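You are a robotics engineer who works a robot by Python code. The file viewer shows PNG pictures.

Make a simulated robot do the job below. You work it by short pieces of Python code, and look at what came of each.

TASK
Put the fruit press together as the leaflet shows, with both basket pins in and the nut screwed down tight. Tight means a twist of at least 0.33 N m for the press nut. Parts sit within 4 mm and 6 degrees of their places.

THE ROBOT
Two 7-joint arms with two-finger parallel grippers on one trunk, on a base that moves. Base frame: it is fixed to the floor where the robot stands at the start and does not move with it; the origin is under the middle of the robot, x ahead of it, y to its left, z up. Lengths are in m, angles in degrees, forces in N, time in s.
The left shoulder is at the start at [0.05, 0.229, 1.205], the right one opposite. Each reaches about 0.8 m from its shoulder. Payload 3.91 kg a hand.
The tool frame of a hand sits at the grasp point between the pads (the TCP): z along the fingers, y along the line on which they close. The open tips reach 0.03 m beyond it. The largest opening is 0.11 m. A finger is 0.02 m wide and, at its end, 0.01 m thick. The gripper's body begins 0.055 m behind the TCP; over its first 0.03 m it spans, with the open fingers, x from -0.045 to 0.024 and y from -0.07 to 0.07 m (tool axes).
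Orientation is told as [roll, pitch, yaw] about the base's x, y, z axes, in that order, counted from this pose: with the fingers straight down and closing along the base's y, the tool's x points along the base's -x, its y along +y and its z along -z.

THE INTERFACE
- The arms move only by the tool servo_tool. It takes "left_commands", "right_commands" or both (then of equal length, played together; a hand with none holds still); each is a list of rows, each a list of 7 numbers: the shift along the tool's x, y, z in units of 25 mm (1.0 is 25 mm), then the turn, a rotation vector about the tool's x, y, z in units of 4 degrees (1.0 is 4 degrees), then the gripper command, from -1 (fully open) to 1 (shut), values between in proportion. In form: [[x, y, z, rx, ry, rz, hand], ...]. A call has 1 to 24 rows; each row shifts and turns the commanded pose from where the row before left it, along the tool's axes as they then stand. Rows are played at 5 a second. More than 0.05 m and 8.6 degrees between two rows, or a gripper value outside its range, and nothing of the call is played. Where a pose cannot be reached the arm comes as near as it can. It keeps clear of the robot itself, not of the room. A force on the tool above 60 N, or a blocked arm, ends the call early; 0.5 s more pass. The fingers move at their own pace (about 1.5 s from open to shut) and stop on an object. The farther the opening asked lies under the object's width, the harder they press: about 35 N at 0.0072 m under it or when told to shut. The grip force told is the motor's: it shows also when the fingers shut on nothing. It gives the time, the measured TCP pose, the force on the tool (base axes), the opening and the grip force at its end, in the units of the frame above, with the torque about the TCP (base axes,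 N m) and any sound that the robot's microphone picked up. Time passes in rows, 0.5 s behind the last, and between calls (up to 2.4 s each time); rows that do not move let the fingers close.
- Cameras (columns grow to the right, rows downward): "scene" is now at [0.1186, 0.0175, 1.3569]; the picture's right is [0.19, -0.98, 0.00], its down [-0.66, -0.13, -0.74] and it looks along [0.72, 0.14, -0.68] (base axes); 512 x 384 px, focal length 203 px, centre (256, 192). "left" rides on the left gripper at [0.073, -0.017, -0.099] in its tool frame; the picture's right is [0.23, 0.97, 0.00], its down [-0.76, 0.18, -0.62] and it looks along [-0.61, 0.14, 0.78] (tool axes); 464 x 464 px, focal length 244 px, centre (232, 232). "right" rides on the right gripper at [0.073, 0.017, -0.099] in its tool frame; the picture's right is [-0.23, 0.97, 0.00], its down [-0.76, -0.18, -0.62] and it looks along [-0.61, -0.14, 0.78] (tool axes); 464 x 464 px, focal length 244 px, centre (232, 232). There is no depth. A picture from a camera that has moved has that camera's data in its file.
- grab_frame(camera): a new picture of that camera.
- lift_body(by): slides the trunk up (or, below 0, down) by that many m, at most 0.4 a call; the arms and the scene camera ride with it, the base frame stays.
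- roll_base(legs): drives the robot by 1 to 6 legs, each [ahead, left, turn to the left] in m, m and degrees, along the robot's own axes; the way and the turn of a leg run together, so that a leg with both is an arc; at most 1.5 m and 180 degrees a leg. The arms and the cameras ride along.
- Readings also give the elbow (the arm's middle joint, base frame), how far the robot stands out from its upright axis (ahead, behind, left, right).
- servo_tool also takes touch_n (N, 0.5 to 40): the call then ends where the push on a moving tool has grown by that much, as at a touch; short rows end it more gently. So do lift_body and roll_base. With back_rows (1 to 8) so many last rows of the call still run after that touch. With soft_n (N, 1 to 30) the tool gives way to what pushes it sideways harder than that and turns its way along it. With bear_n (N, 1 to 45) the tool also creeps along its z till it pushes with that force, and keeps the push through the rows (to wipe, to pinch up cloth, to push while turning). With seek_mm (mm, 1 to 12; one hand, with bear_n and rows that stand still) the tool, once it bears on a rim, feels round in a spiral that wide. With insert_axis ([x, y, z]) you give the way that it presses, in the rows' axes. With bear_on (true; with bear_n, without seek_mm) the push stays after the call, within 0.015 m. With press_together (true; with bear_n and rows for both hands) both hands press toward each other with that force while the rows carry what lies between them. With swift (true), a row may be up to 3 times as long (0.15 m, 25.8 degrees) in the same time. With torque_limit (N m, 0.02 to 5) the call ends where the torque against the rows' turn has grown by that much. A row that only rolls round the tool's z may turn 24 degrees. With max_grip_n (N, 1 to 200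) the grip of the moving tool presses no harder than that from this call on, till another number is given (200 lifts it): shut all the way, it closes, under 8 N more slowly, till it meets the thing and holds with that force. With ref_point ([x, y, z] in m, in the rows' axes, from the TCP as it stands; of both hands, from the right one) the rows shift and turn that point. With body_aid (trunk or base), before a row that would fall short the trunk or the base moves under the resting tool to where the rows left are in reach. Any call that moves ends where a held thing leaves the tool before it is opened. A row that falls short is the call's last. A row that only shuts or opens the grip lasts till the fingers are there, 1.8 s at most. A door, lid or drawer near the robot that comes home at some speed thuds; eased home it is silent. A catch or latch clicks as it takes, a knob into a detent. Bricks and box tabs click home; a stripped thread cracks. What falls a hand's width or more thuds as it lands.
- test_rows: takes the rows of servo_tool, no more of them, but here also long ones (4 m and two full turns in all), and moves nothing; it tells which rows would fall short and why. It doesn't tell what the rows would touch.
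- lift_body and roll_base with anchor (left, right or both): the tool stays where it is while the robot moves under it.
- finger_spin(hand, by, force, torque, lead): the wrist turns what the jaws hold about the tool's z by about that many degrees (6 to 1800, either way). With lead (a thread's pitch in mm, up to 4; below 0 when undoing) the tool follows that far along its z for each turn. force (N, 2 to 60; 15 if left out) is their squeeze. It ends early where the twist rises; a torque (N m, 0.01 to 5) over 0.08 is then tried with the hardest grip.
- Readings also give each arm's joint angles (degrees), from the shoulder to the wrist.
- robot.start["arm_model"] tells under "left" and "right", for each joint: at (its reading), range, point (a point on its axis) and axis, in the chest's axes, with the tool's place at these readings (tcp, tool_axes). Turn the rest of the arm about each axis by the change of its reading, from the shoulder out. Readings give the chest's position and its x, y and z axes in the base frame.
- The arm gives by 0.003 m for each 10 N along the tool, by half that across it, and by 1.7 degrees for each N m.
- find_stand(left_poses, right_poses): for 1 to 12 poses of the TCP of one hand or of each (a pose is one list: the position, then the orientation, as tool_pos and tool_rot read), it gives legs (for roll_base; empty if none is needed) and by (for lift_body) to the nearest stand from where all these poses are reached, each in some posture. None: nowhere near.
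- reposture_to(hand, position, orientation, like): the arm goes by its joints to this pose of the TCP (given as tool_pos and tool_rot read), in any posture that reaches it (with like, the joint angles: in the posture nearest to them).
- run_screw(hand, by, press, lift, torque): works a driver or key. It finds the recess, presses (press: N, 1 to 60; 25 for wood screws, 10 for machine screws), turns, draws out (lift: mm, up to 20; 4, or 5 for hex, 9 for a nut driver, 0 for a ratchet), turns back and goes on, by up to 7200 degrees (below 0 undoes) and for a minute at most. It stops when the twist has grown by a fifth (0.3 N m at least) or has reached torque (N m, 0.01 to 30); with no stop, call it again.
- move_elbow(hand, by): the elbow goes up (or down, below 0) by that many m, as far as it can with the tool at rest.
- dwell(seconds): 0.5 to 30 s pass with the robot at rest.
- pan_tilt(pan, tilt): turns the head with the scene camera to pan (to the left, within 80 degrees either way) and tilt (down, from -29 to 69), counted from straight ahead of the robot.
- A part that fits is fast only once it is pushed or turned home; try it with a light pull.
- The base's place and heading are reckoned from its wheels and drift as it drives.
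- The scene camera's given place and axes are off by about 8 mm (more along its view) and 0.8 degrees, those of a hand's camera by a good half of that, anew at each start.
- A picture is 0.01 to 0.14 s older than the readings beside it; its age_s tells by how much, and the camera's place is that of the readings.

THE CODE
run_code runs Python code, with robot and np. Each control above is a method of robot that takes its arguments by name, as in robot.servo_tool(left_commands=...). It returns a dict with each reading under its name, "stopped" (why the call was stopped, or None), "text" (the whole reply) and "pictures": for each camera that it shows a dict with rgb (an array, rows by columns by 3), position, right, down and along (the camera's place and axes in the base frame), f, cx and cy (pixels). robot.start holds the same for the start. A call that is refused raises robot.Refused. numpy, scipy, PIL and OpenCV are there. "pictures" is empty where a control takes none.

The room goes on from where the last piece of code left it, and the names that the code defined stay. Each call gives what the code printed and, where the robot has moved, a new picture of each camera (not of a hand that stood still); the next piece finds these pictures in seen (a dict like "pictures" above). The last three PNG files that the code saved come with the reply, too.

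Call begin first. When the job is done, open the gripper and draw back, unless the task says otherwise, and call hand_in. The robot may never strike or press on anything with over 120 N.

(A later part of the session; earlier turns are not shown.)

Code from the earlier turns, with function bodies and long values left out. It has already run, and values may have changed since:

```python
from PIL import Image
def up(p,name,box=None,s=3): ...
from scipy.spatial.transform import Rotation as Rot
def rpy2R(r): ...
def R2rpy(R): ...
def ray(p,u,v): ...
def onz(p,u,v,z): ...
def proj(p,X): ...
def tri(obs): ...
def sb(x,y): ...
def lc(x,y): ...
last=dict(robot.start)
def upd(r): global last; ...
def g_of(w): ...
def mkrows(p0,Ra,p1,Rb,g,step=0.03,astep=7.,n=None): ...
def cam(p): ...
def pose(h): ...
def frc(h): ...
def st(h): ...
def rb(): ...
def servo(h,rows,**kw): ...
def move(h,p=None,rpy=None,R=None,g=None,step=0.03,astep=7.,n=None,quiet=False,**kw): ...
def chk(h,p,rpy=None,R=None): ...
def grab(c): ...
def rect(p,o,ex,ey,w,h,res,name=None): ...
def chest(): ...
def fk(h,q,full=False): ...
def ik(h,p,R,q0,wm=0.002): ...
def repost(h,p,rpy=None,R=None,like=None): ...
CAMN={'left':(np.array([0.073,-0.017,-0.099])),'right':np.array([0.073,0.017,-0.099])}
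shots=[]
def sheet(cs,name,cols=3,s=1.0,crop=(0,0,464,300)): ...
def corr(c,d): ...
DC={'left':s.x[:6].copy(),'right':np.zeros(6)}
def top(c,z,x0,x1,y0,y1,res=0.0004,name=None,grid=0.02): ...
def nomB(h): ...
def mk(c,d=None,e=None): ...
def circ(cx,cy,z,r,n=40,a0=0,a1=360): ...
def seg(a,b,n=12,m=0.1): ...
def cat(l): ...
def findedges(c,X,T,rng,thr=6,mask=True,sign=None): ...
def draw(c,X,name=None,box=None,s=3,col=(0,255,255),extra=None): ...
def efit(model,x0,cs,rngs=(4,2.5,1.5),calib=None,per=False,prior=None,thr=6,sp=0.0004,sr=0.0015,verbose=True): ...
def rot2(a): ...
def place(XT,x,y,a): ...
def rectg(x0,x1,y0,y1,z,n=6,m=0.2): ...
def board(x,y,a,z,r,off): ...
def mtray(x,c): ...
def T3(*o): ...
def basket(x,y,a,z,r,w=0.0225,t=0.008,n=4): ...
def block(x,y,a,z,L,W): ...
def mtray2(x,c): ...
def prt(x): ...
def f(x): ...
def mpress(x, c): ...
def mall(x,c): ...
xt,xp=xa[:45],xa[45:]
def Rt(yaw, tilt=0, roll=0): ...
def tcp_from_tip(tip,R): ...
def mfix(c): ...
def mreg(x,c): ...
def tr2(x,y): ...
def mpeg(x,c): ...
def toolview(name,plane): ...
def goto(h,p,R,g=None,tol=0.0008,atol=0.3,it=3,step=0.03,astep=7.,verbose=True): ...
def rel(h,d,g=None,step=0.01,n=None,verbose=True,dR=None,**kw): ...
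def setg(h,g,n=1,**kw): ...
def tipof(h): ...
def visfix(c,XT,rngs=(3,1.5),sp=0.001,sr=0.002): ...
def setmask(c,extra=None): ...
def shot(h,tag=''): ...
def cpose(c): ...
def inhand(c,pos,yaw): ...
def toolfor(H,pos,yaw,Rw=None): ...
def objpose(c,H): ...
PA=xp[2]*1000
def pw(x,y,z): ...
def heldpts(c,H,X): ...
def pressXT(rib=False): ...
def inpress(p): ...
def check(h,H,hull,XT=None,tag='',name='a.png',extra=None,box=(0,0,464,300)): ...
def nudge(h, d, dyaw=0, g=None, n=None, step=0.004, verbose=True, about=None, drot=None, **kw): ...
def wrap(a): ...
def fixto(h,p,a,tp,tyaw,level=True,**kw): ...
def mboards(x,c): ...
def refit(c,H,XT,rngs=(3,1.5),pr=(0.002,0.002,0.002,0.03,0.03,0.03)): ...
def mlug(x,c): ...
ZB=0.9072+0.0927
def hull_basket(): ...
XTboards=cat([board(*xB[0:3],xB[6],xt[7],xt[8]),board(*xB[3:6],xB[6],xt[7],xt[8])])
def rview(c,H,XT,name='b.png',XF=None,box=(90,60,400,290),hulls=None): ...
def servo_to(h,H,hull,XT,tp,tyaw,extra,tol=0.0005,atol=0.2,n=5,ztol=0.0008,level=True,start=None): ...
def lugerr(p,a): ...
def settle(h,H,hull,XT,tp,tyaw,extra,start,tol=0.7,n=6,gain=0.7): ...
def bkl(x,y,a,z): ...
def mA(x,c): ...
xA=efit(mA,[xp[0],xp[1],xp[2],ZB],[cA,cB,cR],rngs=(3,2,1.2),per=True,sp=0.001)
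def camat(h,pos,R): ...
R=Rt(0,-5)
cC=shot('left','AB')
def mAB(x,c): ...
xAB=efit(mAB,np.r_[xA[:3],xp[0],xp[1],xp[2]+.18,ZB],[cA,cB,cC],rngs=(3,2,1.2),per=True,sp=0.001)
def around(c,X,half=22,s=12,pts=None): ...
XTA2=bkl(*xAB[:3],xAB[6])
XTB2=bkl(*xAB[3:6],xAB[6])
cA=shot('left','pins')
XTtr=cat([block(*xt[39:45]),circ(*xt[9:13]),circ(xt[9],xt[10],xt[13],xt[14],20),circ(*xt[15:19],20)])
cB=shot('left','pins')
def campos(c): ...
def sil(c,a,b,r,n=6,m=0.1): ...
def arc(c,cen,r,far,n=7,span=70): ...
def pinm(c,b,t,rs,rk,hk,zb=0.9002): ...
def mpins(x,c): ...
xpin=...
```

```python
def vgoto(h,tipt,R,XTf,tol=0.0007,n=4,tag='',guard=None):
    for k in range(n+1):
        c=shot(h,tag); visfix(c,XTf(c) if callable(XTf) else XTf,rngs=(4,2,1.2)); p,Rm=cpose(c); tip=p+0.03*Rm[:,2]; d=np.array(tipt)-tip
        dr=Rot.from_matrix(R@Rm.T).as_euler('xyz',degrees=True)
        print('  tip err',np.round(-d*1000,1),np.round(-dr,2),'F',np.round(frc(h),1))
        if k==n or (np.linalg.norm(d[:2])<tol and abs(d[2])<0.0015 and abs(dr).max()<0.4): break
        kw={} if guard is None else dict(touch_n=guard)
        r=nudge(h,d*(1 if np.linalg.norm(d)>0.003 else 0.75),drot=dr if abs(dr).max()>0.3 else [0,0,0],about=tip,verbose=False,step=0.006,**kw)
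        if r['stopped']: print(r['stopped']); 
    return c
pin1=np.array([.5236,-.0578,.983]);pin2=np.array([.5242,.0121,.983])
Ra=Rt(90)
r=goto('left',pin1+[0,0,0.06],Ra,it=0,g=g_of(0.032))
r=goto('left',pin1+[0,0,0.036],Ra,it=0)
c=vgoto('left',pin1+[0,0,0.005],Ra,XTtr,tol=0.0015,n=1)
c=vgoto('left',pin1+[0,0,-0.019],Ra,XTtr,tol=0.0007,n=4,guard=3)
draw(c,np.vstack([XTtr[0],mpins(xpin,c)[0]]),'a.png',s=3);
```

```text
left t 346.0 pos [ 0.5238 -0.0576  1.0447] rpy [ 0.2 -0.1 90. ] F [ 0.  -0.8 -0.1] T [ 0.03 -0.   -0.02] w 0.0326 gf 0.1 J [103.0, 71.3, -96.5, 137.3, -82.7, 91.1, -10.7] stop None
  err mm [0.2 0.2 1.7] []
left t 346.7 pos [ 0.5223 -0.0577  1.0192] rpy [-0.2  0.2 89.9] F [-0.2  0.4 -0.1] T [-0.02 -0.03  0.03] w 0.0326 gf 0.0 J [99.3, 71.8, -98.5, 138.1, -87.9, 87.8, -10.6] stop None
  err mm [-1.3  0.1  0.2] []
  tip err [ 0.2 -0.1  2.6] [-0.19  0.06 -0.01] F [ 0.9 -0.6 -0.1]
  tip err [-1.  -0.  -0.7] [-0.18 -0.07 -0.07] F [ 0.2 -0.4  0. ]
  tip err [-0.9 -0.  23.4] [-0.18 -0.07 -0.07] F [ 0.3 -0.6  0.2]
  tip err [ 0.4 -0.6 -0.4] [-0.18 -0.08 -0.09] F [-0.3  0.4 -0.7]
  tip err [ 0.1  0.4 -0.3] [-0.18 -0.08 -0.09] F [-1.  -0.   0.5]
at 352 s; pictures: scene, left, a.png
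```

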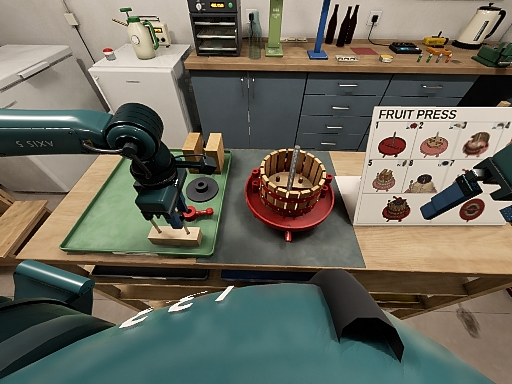

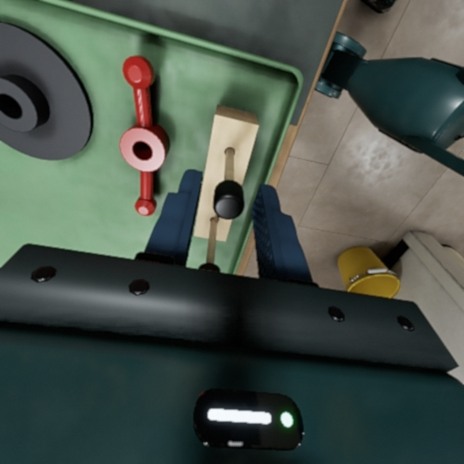

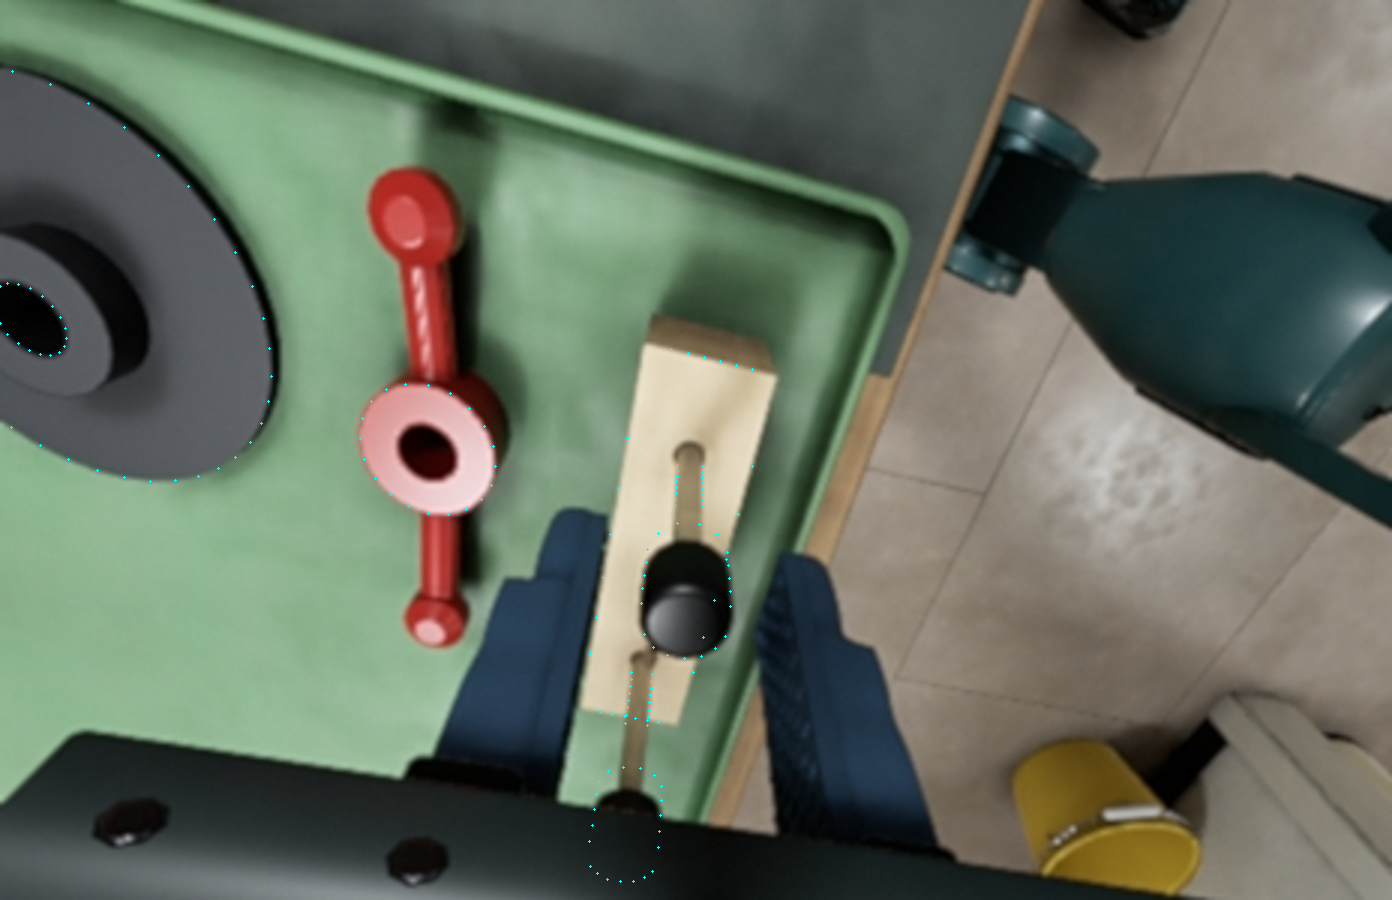

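```python
r=setg('left',1.0,max_grip_n=25)
c0=shot('left','p1g'); st('left'); visfix(c0,XTtr)
H=inhand(c0,pin1,0); print(H)
r=nudge('left',[0,0,0.02],step=0.004)
c=shot('left','p1g'); visfix(c,XTtr); a_=draw(c,XTtr[0],s=4,box=(150,70,310,250))
r=nudge('left',[0,0,0.03],step=0.005)
c=shot('left','p1g'); visfix(c,XTtr); b_=draw(c,XTtr[0],s=4,box=(150,70,310,250))
Image.fromarray(np.hstack([a_,b_])).save('a.png')
```

```text
left t 353.1 pos [ 0.5235 -0.0577  0.9932] rpy [-0.1  0.2 89.9] F [-0.6  0.2  0. ] T [-0.01  0.01 -0.01] w 0.0162 gf 20.9 J [95.4, 71.5, -100.6, 137.7, -92.9, 84.9, -10.5] stop None
left t 353.6 pos [ 0.5235 -0.0577  0.9932] rpy [-0.1  0.2 89.9] F [-0.8  0.3 -0.6] T [ 0.03  0.01 -0.01] w 0.0162 gf 20.9 J [95.4, 71.5, -100.6, 137.7, -92.9, 84.9, -10.5] stop None
(array([0.0005, 0.0001, 0.0106]), array([[-0.0014, -1.    ,  0.0033],
       [-1.    ,  0.0014, -0.0017],
       [ 0.0017, -0.0033, -1.    ]]))
left t 355.0 pos [ 0.524  -0.0584  1.013 ] rpy [-0.1  0.2 89.9] F [ 0.5  0.9 -0.1] T [0.01 0.01 0.  ] w 0.0162 gf 20.4 J [97.6, 71.7, -98.2, 137.9, -89.1, 87.4, -10.7] stop None
["left joints allow a turn about the tool's z of: [160.0, -180.0]", 'stops so far: 1']
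left t 357.2 pos [ 0.5214 -0.0583  1.0432] rpy [-0.2  0.2 89.9] F [-0.3 -0.4 -0.3] T [-0.   -0.03  0.02] w 0.0162 gf 19.8 J [101.0, 71.7, -94.6, 137.7, -83.4, 91.2, -10.7] stop None
["left joints allow a turn about the tool's z of: [160.0, -180.0]", 'stops so far: 1']
at 358 s; pictures: scene, left, a.png
```

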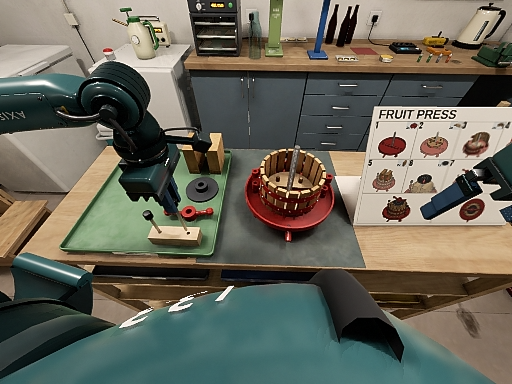

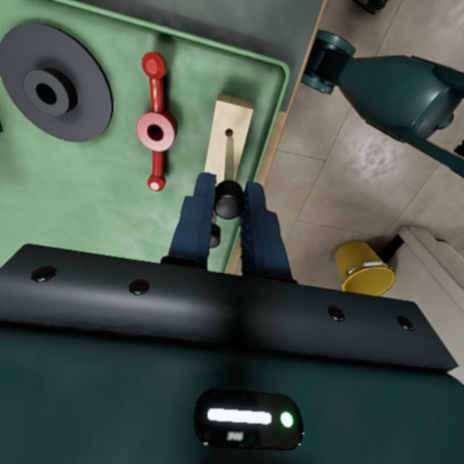

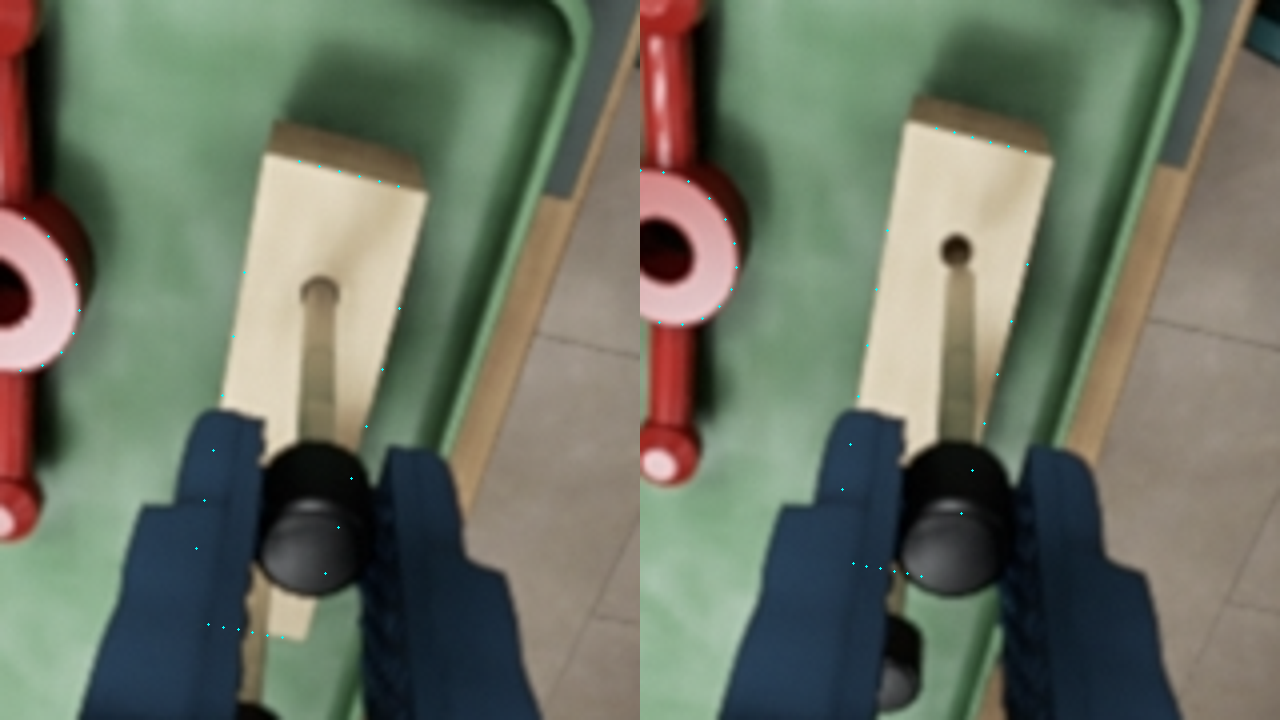

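```python
r=goto('left',*toolfor(H,[.53,-.07,1.14],0),it=0,step=0.02)
r=goto('left',*toolfor(H,pw(-0.12,-0.03,1.14),PA),it=0,step=0.025)
r=goto('left',*toolfor(H,pw(0,-0.094,1.125),PA),it=1,step=0.02)
r=goto('right',[.545,-.41,1.03],Rt(5,35),it=0)
XTall=cat([pressXT(),XTA2,XTB2])
c=shot('left','p1'); visfix(c,XTall,rngs=(4,2,1.2)); p,a=objpose(c,H); print(inpress(p)*1000,a)
cR=shot('right'); visfix(cR,XTall,rngs=(4,2,1.2))
AX=np.array([[0,0,-z] for z in np.arange(0,0.121,0.01)])
draw(c,np.vstack([XTall[0],heldpts(c,H,AX)]),'a.png',s=3); draw(cR,np.vstack([XTall[0],heldpts(c,H,AX)]),'b.png',s=3);
```

```text
left t 359.4 pos [ 0.5334 -0.066   1.1496] rpy [-0.1  0.2 89.9] F [-0.3  0.4 -0.3] T [-0.01  0.04  0.03] w 0.0162 gf 20.3 J [115.3, 65.3, -87.0, 128.2, -65.1, 103.2, -10.5] stop None
  err mm [ 3.3  3.5 -1. ] []
left t 362.0 pos [ 0.5328 -0.3348  1.1525] rpy [ 0.   0.  86.7] F [0.3 0.2 0.3] T [ 0.02 -0.02 -0.02] w 0.0162 gf 20.8 J [112.1, 13.0, -89.3, 97.2, -68.0, 92.8, 5.0] stop None
  err mm [-0.6 -1.2  1.9] []
left t 364.8 pos [ 0.651  -0.4064  1.1347] rpy [-0.1  0.2 86.2] F [-0.3  0.  -0.1] T [-0.03  0.   -0.01] w 0.0162 gf 20.4 J [106.2, -3.2, -93.0, 56.9, -74.3, 95.2, -19.9] stop None
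  err mm [ 1.7 -1.6 -0.9] []
right t 366.7 pos [ 0.5472 -0.4092  1.0305] rpy [ -0.1 -35.2   5.1] F [-0.4  0.1 -0.1] T [-0.   -0.01 -0.01] w 0.1099 gf 0.1 J [114.9, 35.6, -119.6, 133.2, -123.5, 61.1, -89.2] stop None
  err mm [2.2 0.8 0.5] []
[   1.0705  -94.6221 1124.7884] [-0.2829 -0.0989 -3.7129]
at 368 s; pictures: scene, right, left, a.png, b.png
```

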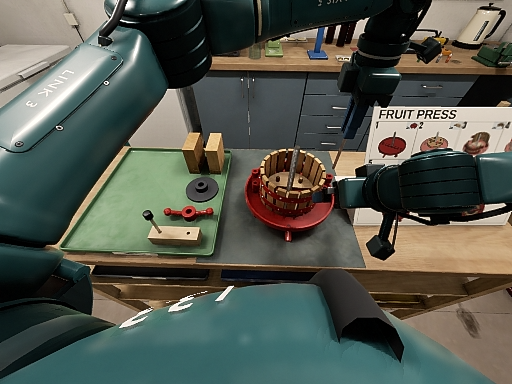

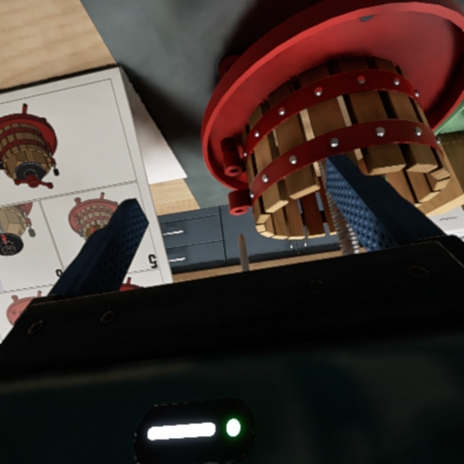

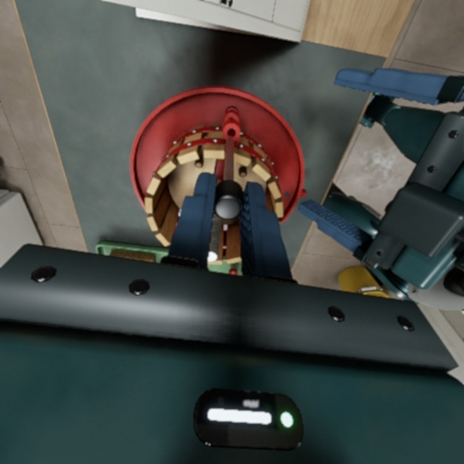

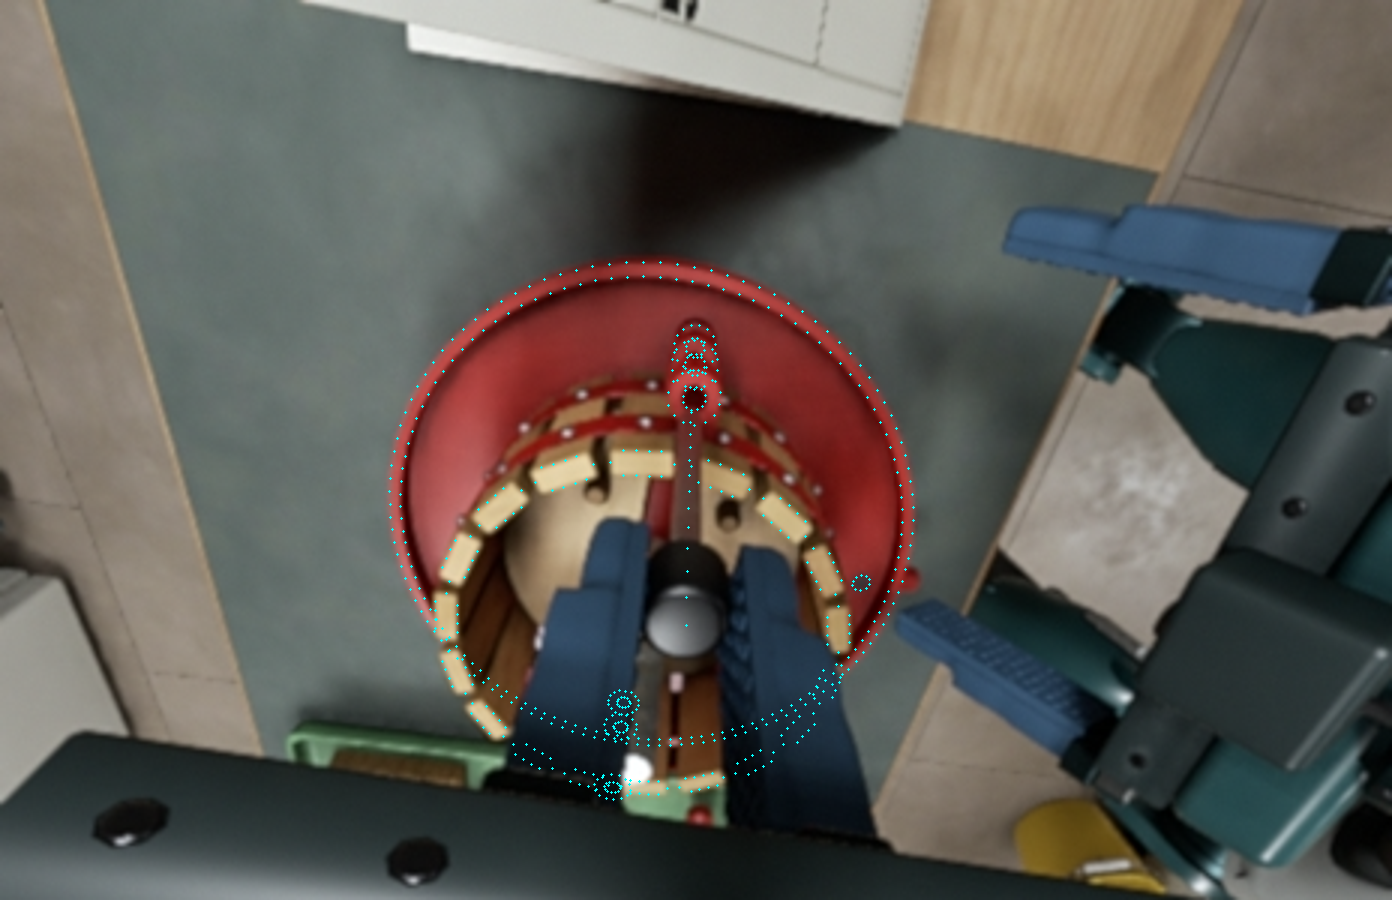

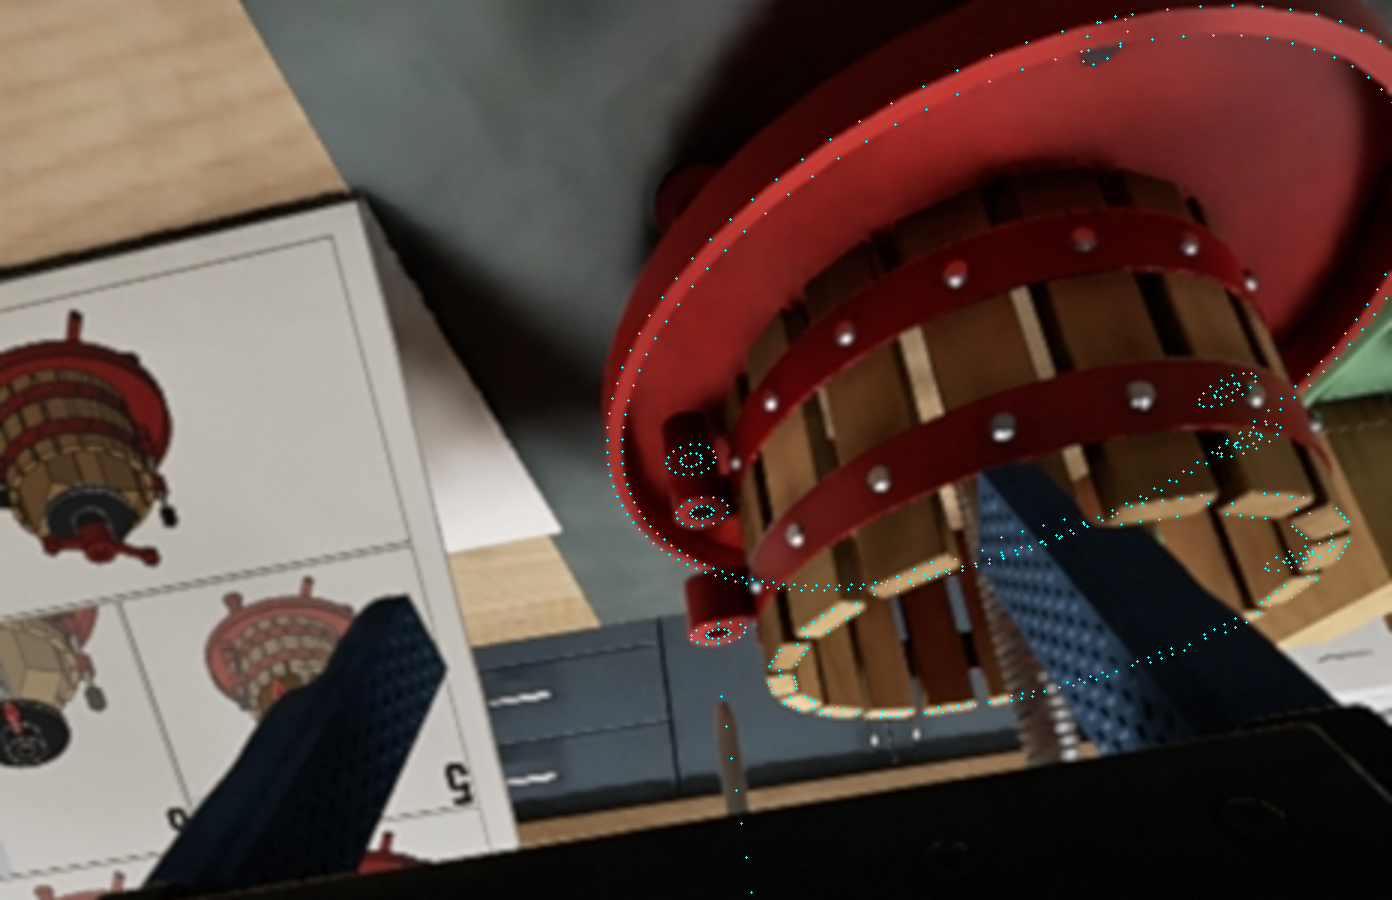

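```python
LP=0.118
def pincheck(side,show=True,right=True):
    c=shot('left','pin'); visfix(c,XTall,rngs=(4,2,1.2)); p,a=objpose(c,H); tip=heldpts(c,H,[[0,0,-LP]])[0]
    print('top',np.round(inpress(p)*1000,1),'tip',np.round(inpress(tip)*1000,1),'ang',np.round(a[:2],2),'F',np.round(frc('left'),1))
    ims=[around(c,pw(0,side*.094,.985),45,7,np.vstack([XTall[0],heldpts(c,H,AX)]))]
    if right:
        cR=shot('right'); visfix(cR,XTall,rngs=(4,2,1.2)); ims.append(around(cR,pw(0,side*.094,.96),45,7,heldpts(c,H,AX))[::-1,::-1])
    Image.fromarray(np.hstack(ims)).save('a.png')
    return c,p,a,tip
tip=heldpts(c,H,[[0,0,-LP]])[0]
r=nudge('left',pw(0,-0.0935,0.9885)-tip,verbose=False,touch_n=2.5)
c,p,a,tip=pincheck(-1)
```

```text
top [   2.1  -92.8 1105.6] tip [  2.3 -93.4 987.6] ang [-0.29 -0.11] F [0.1 0.4 0.1]
at 370 s; pictures: scene, left, a.png
```

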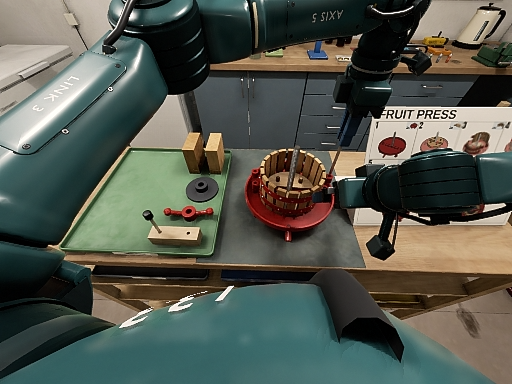

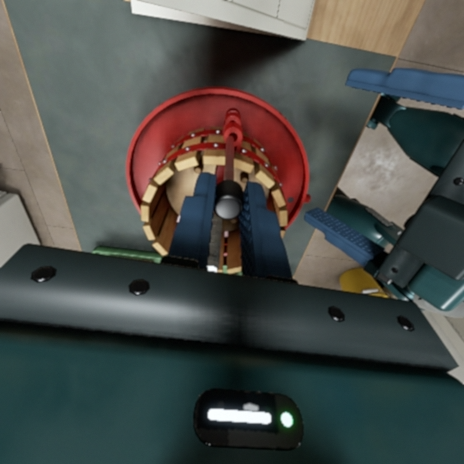

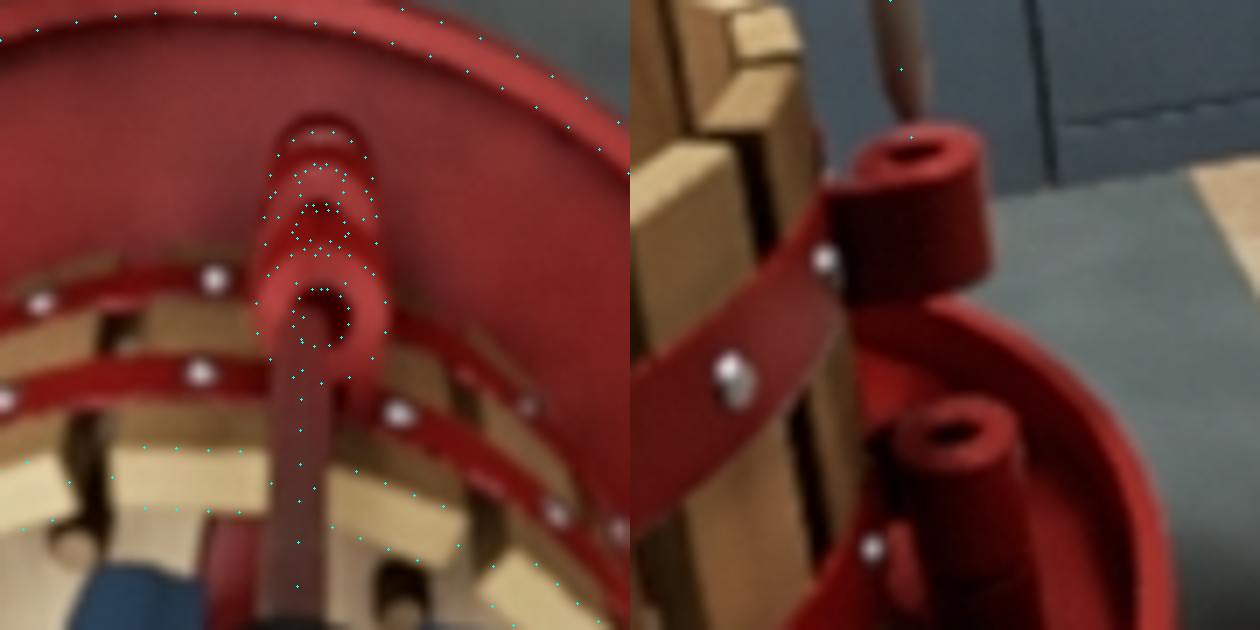

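```python
def pincentre(side,z,tip,tol=0.7,n=4,right=True):
    for k in range(n):
        d=pw(0,side*0.0937+0.0003,z)-tip
        if np.linalg.norm(d[:2])*1000<tol: break
        d[2]=0
        r=nudge('left',d*0.8,verbose=False,n=1)
        c,p,a,tip=pincheck(side,right=right)
    return tip
tip=pincentre(-1,0.988,tip)
r=nudge('left',[0,0,-0.020],step=0.003,touch_n=3)
c,p,a,tip=pincheck(-1)
```

```text
top [  -0.6  -92.6 1104.9] tip [ -0.3 -93.1 986.9] ang [-0.26 -0.15] F [-0.2 -0.   0. ]
left t 373.5 pos [ 0.6484 -0.4043  1.0965] rpy [-0.2  0.5 86.2] F [ 0.4  0.1 -0.1] T [-0.02  0.01  0.05] w 0.0162 gf 20.9 J [103.0, -1.8, -94.7, 60.8, -76.2, 91.5, -18.0] stop None
["left joints allow a turn about the tool's z of: [150.0, -210.0]", 'stops so far: 1']
top [  -0.5  -93.4 1085.9] tip [ -0.3 -94.  967.9] ang [-0.32 -0.11] F [ 0.2  0.3 -0.6]
at 374 s; pictures: scene, left, a.png
```

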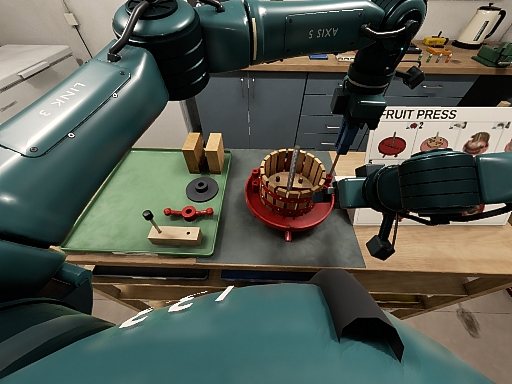

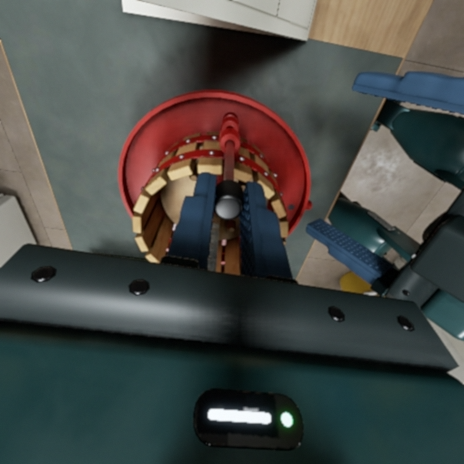

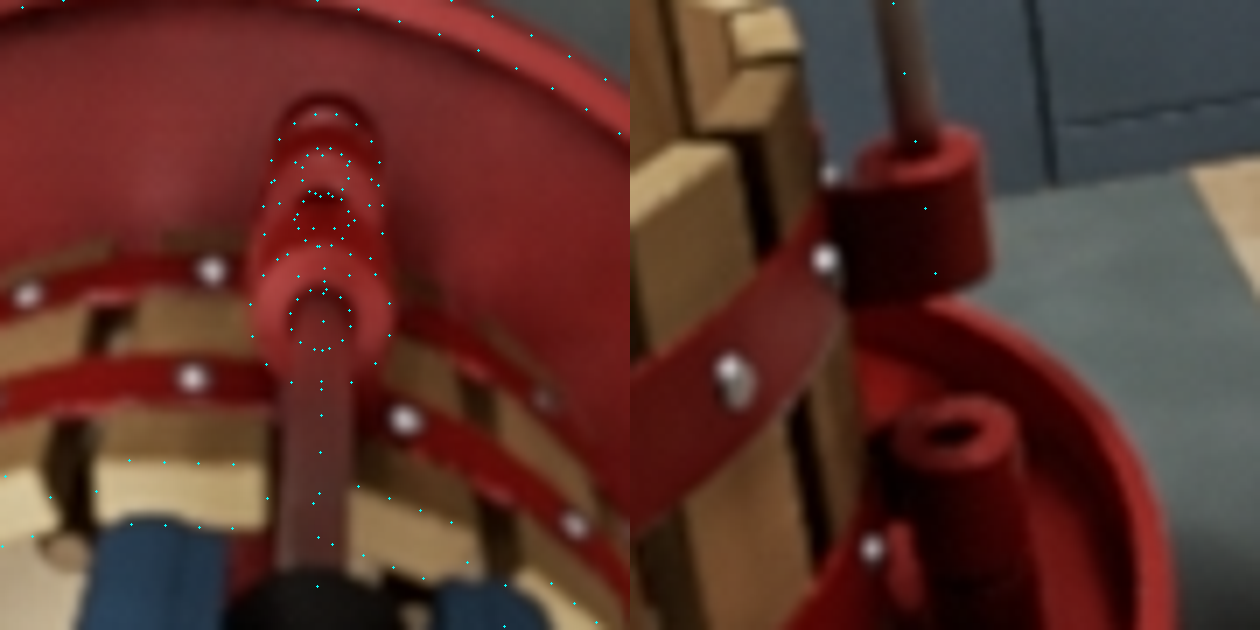

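```python
r=nudge('left',[0,0.0004,-0.024],step=0.004,touch_n=3,verbose=False)
c,p,a,tip=pincheck(-1); print(r['stopped'])
r=nudge('left',np.r_[(pw(0,-0.0934,0)-tip)[:2]*0.7,-0.016],step=0.003,touch_n=3,verbose=False)
c,p,a,tip=pincheck(-1); print(r['stopped'])
```

```text
top [  -0.9  -93.3 1062.4] tip [ -0.7 -93.8 944.5] ang [-0.25 -0.11] F [-0.8  0.2 -0.1]
None
top [   0.8  -92.7 1046.2] tip [  1.  -93.2 928.2] ang [-0.26 -0.13] F [-0.5  0.2 -0.5]
None
at 380 s; pictures: scene, left, a.png
```

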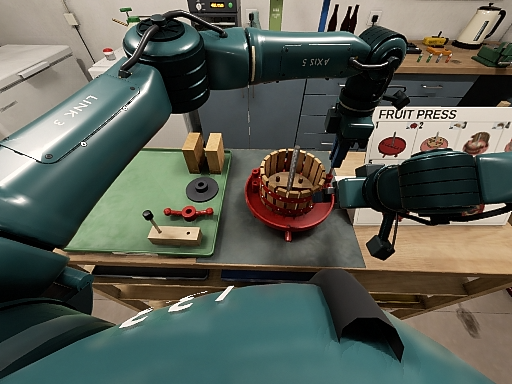

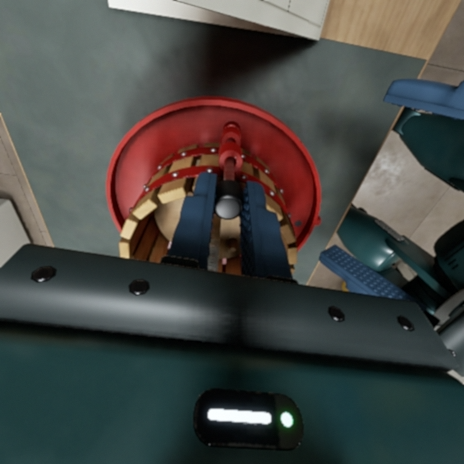

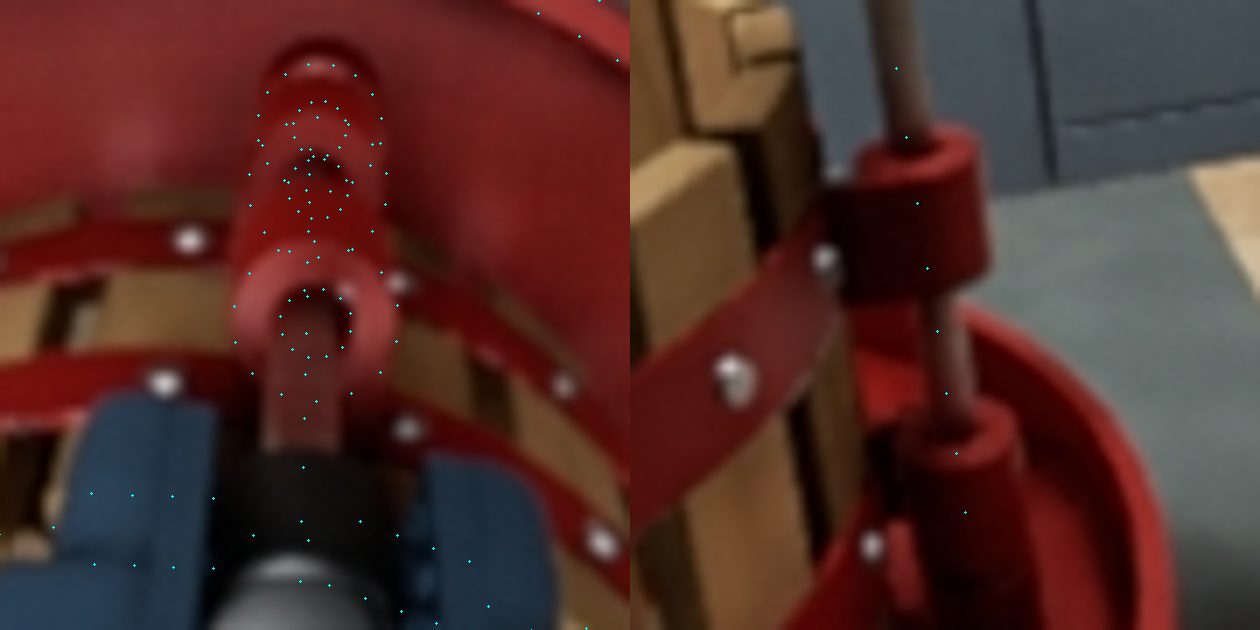

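```python
r=nudge('left',np.r_[(pw(0,-0.0937,0)-tip)[:2]*0.6,-0.014],step=0.003,touch_n=4,verbose=False)
c,p,a,tip=pincheck(-1); print(r['stopped'])
if not r['stopped']:
    r=nudge('left',[0,0,-0.016],step=0.002,touch_n=4)
    c,p,a,tip=pincheck(-1); print(r['stopped'])
```

```text
top [   0.1  -92.4 1031.4] tip [  0.4 -92.9 913.4] ang [-0.28 -0.13] F [-0.7 -0.3 -0.4]
None
left t 384.4 pos [ 0.65   -0.4025  1.0339] rpy [-0.2  0.3 86.2] F [ 0.4 -0.3  0.9] T [ 0.02 -0.01  0.  ] w 0.0162 gf 21.2 J [97.4, -1.0, -97.9, 63.5, -79.9, 85.8, -16.7] stop stopped in row 7 (left hand): the force on the tool changed by as much as was asked; the commanded pose now lies on the row's line, as far along as the tool got
["left joints allow a turn about the tool's z of: [150.0, -190.0]", 'stops so far: 1', "stopped in row 7 (left hand): the force on the tool changed by as much as was asked; the commanded pose now lies on the row's line, as far along as the tool got"]
top [   0.2  -92.6 1023.4] tip [  0.4 -93.1 905.4] ang [-0.27 -0.12] F [-0.8 -0.7  0.5]
stopped in row 7 (left hand): the force on the tool changed by as much as was asked; the commanded pose now lies on the row's line, as far along as the tool got
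at 385 s; pictures: scene, left, a.png
```

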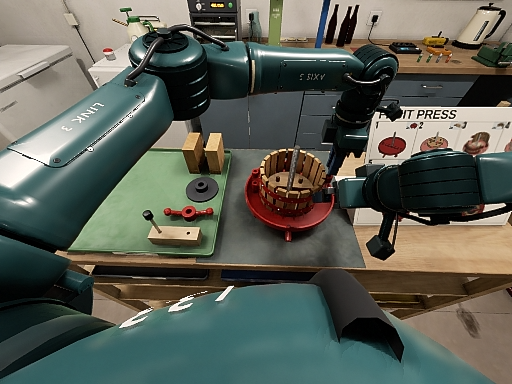

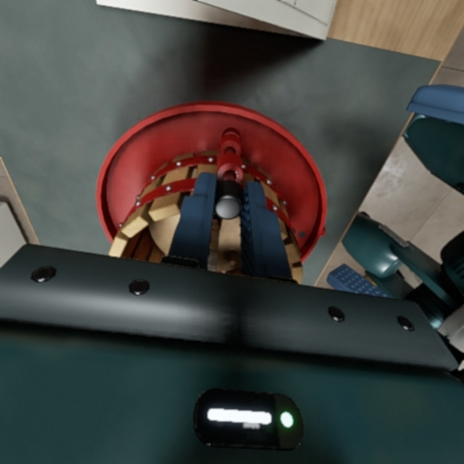

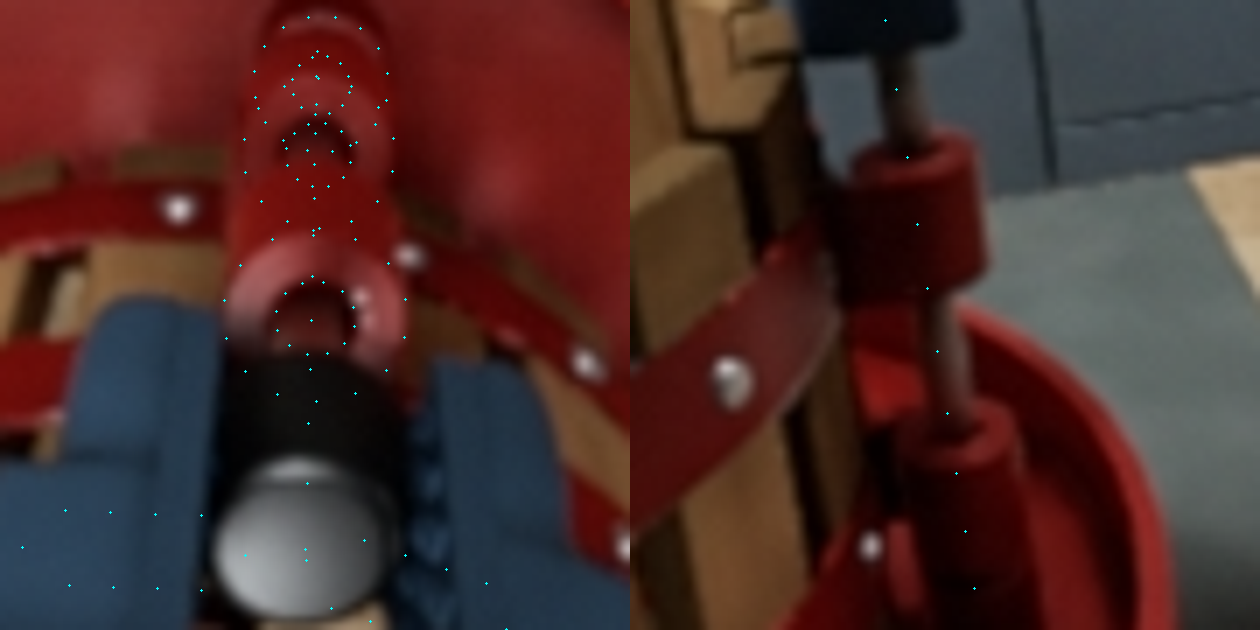

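```python
r=setg('left',g_of(0.032),n=3)
r=nudge('left',[0,0,0.03],step=0.008,verbose=False)
r=nudge('left',[0,0,0.08],step=0.02,verbose=False)
r=goto('left',[.58,-.15,1.14],Rt(90),it=0)
r=goto('left',pin2+[0,0,0.08],Ra,it=0)
r=goto('left',pin2+[0,0,0.038],Ra,it=0)
c=vgoto('left',pin2+[0,0,0.005],Ra,XTtr,tol=0.0015,n=1)
c=vgoto('left',pin2+[0,0,-0.019],Ra,XTtr,tol=0.0007,n=4,guard=3)
draw(c,np.vstack([XTtr[0],mpins(xpin,c)[0]]),'a.png',s=3);
```

```text
left t 386.4 pos [ 0.6504 -0.4037  1.0329] rpy [-0.1  0.1 86.2] F [-0.6  0.4 -1. ] T [0.02 0.01 0.02] w 0.0325 gf 0.1 J [97.3, -1.2, -98.0, 62.9, -79.8, 86.0, -17.0] stop None
left t 391.3 pos [ 0.5765 -0.151   1.1383] rpy [-0.3 -0.1 90.2] F [ 0.1 -0.5 -0.4] T [-0.01  0.   -0.01] w 0.0325 gf 0.0 J [110.5, 47.5, -89.6, 116.1, -70.9, 97.6, -6.3] stop None
  err mm [-3.5 -1.  -1.7] []
left t 393.2 pos [0.5242 0.0139 1.0626] rpy [ 0.   0.1 90.2] F [-0.5 -0.4 -0.4] T [-0.02 -0.03  0.01] w 0.0325 gf 0.1 J [102.9, 86.9, -91.1, 136.7, -80.8, 97.5, -26.0] stop None
  err mm [-0.   1.8 -0.4] []
left t 393.9 pos [0.5249 0.0123 1.0237] rpy [ 0.2  0.  89.8] F [ 0.3 -1.2  0.1] T [-0.01 -0.01 -0.01] w 0.0325 gf 0.1 J [97.1, 87.2, -94.8, 137.8, -87.9, 91.4, -26.3] stop None
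  err mm [0.7 0.2 2.7] []
  tip err [-0.5 -0.3  6.6] [ 0.03  0.18 -0.23] F [ 0.   0.  -0.5]
  tip err [-0.5  0.8 -0.2] [ 0.    0.19 -0.23] F [-0.  -0.9  0.2]
  tip err [-0.5  0.8 23.9] [ 0.    0.2  -0.23] F [-0.1  0.2  0. ]
  tip err [-0.4 -0.9 -1.4] [ 0.01  0.19 -0.22] F [0.6 0.1 1.2]
  tip err [0.5 0.1 0.1] [ 0.01  0.2  -0.23] F [ 0.4 -0.1 -0.4]
at 399 s; pictures: scene, left, a.png
```

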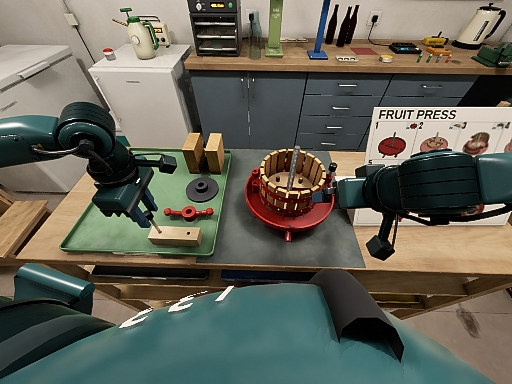

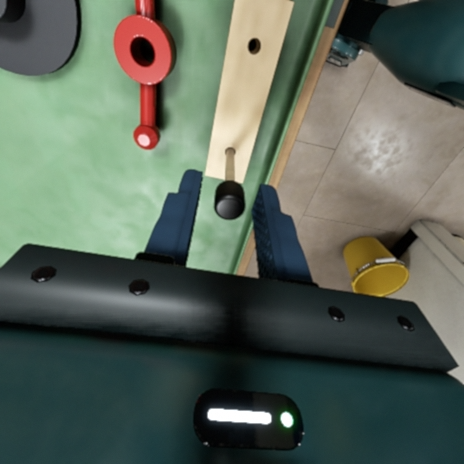

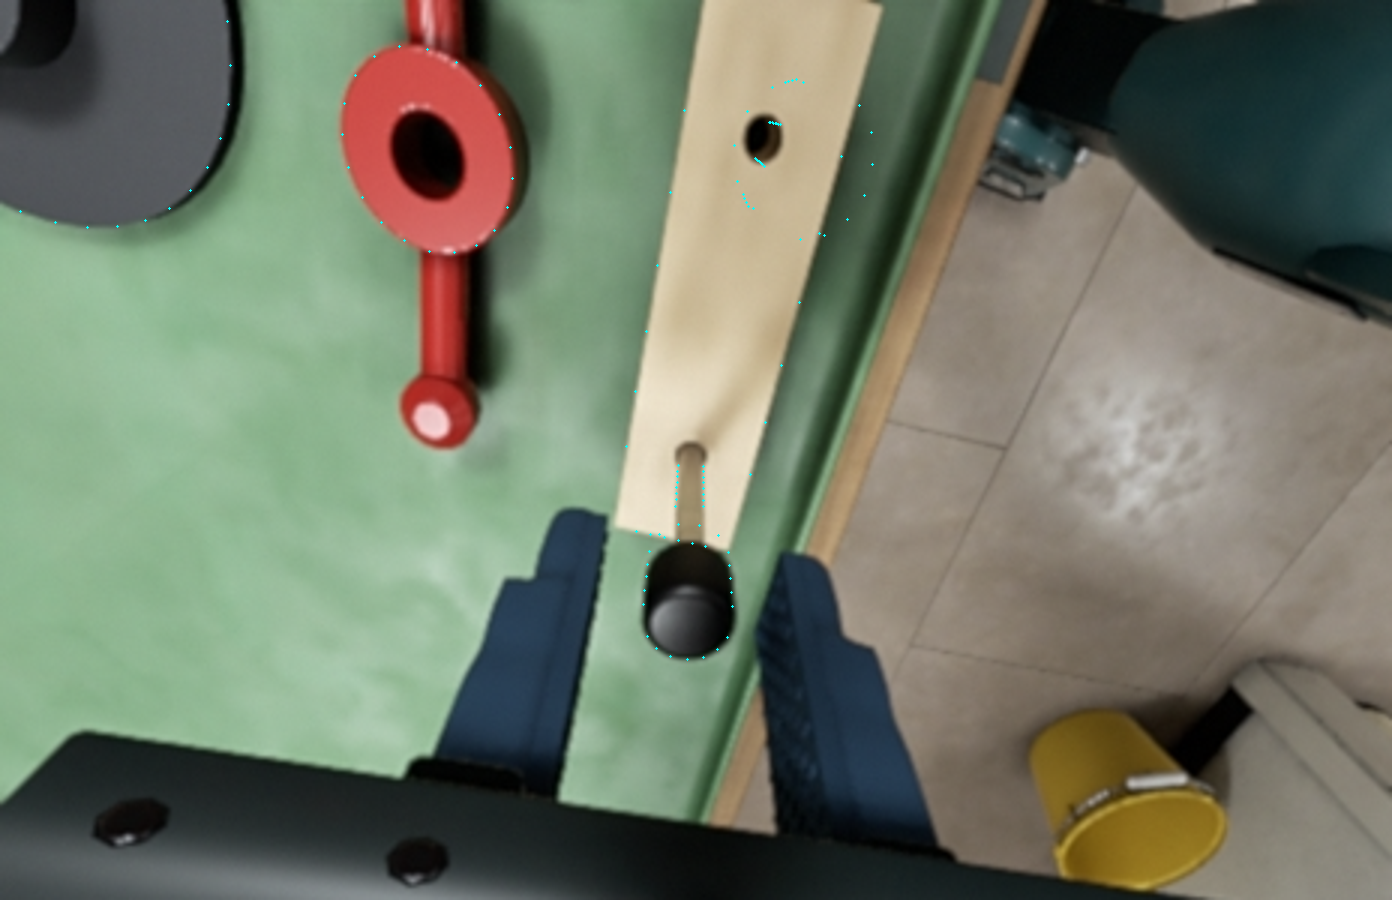

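```python
LP=0.1165
r=setg('left',1.0,max_grip_n=25)
c0=shot('left','p2g'); st('left'); visfix(c0,XTtr)
H=inhand(c0,pin2,0); print(H)
r=nudge('left',[0,0,0.05],step=0.004)
r=goto('left',*toolfor(H,[.56,-.01,1.13],0),it=0,step=0.02)
r=goto('left',*toolfor(H,[.62,-.10,1.135],90),it=0,step=0.02)
r=goto('left',*toolfor(H,pw(0,0.11,1.13),PA+180),it=0,step=0.02)
r=goto('left',*toolfor(H,pw(0,0.094,1.115),PA+180),it=0,step=0.01)
q,e,ea=ik('right',np.array([.50,-.24,1.05]),Rt(10,30),np.array(last['right_joint angles'])); print(q,e,ea)
c,p,a,tip=pincheck(1,right=False)
```

```text
left t 400.1 pos [0.5244 0.0116 0.9941] rpy [ 0.2  0.  89.8] F [-0.3  0.4 -0.7] T [-0.03 -0.02 -0.03] w 0.0164 gf 22.4 J [92.6, 87.1, -97.5, 137.5, -93.4, 86.6, -26.4] stop None
left t 400.6 pos [0.5244 0.0116 0.9941] rpy [ 0.2  0.  89.8] F [-0.3  0.2  0.4] T [-0.04 -0.03  0.  ] w 0.0164 gf 22.7 J [92.6, 87.1, -97.5, 137.4, -93.4, 86.6, -26.4] stop None
(array([0.0001, 0.0006, 0.011 ]), array([[-0.0039, -1.    , -0.0002],
       [-1.    ,  0.0039,  0.0034],
       [-0.0034,  0.0002, -1.    ]]))
left t 403.7 pos [0.5242 0.0119 1.043 ] rpy [ 0.1  0.  89.8] F [-0.1  0.7  0.2] T [-0.01  0.02  0.  ] w 0.0164 gf 22.5 J [97.7, 87.0, -90.7, 137.3, -84.5, 94.4, -26.3] stop None
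["left joints allow a turn about the tool's z of: [140.0, -190.0]", 'stops so far: 1']
left t 405.3 pos [ 0.5603 -0.0107  1.1409] rpy [ 0.2  0.  89.8] F [-0.2  0.2 -0.2] T [-0.02  0.01 -0.01] w 0.0164 gf 22.3 J [109.6, 75.0, -85.5, 125.3, -71.6, 105.9, -23.7] stop None
  err mm [-0.4 -0.8 -0.1] []
left t 408.4 pos [ 0.6232 -0.0974  1.1447] rpy [  0.   -0.4 179.8] F [ 0.2  1.1 -1. ] T [ 0.    0.01 -0.02] w 0.0164 gf 22.5 J [111.2, 54.4, -92.4, 109.5, -72.9, 99.9, 69.6] stop None
  err mm [ 3.3  1.9 -1.3] []
left t 411.5 pos [ 0.6587 -0.2015  1.1435] rpy [  0.4  -0.2 -93.8] F [ 0.8  0.6 -0.8] T [-0.01  0.01  0.01] w 0.0164 gf 22.5 J [113.5, 34.3, -99.2, 93.8, -70.9, 92.7, 158.1] stop None
  err mm [-2.2  0.2  2.5] []
left t 412.5 pos [ 0.6582 -0.2178  1.1243] rpy [  0.5  -0.2 -93.9] F [-0.1 -0.6 -1. ] T [-0.04  0.01  0.02] w 0.0164 gf 22.7 J [111.5, 31.9, -99.8, 93.2, -72.2, 90.5, 159.4] stop None
  err mm [-1.6 -0.1 -1.7] []
[ 110.7587    4.6995 -101.9639  124.2132 -109.123    73.9525  -78.4565] 7.543432241648166e-06 0.012328598206993975
top [  -1.3   93.4 1113.9] tip [ -0.7  93.1 997.4] ang [0.15 0.27] F [-0.1 -0.1 -0.4]
at 413 s; pictures: scene, left, a.png
```

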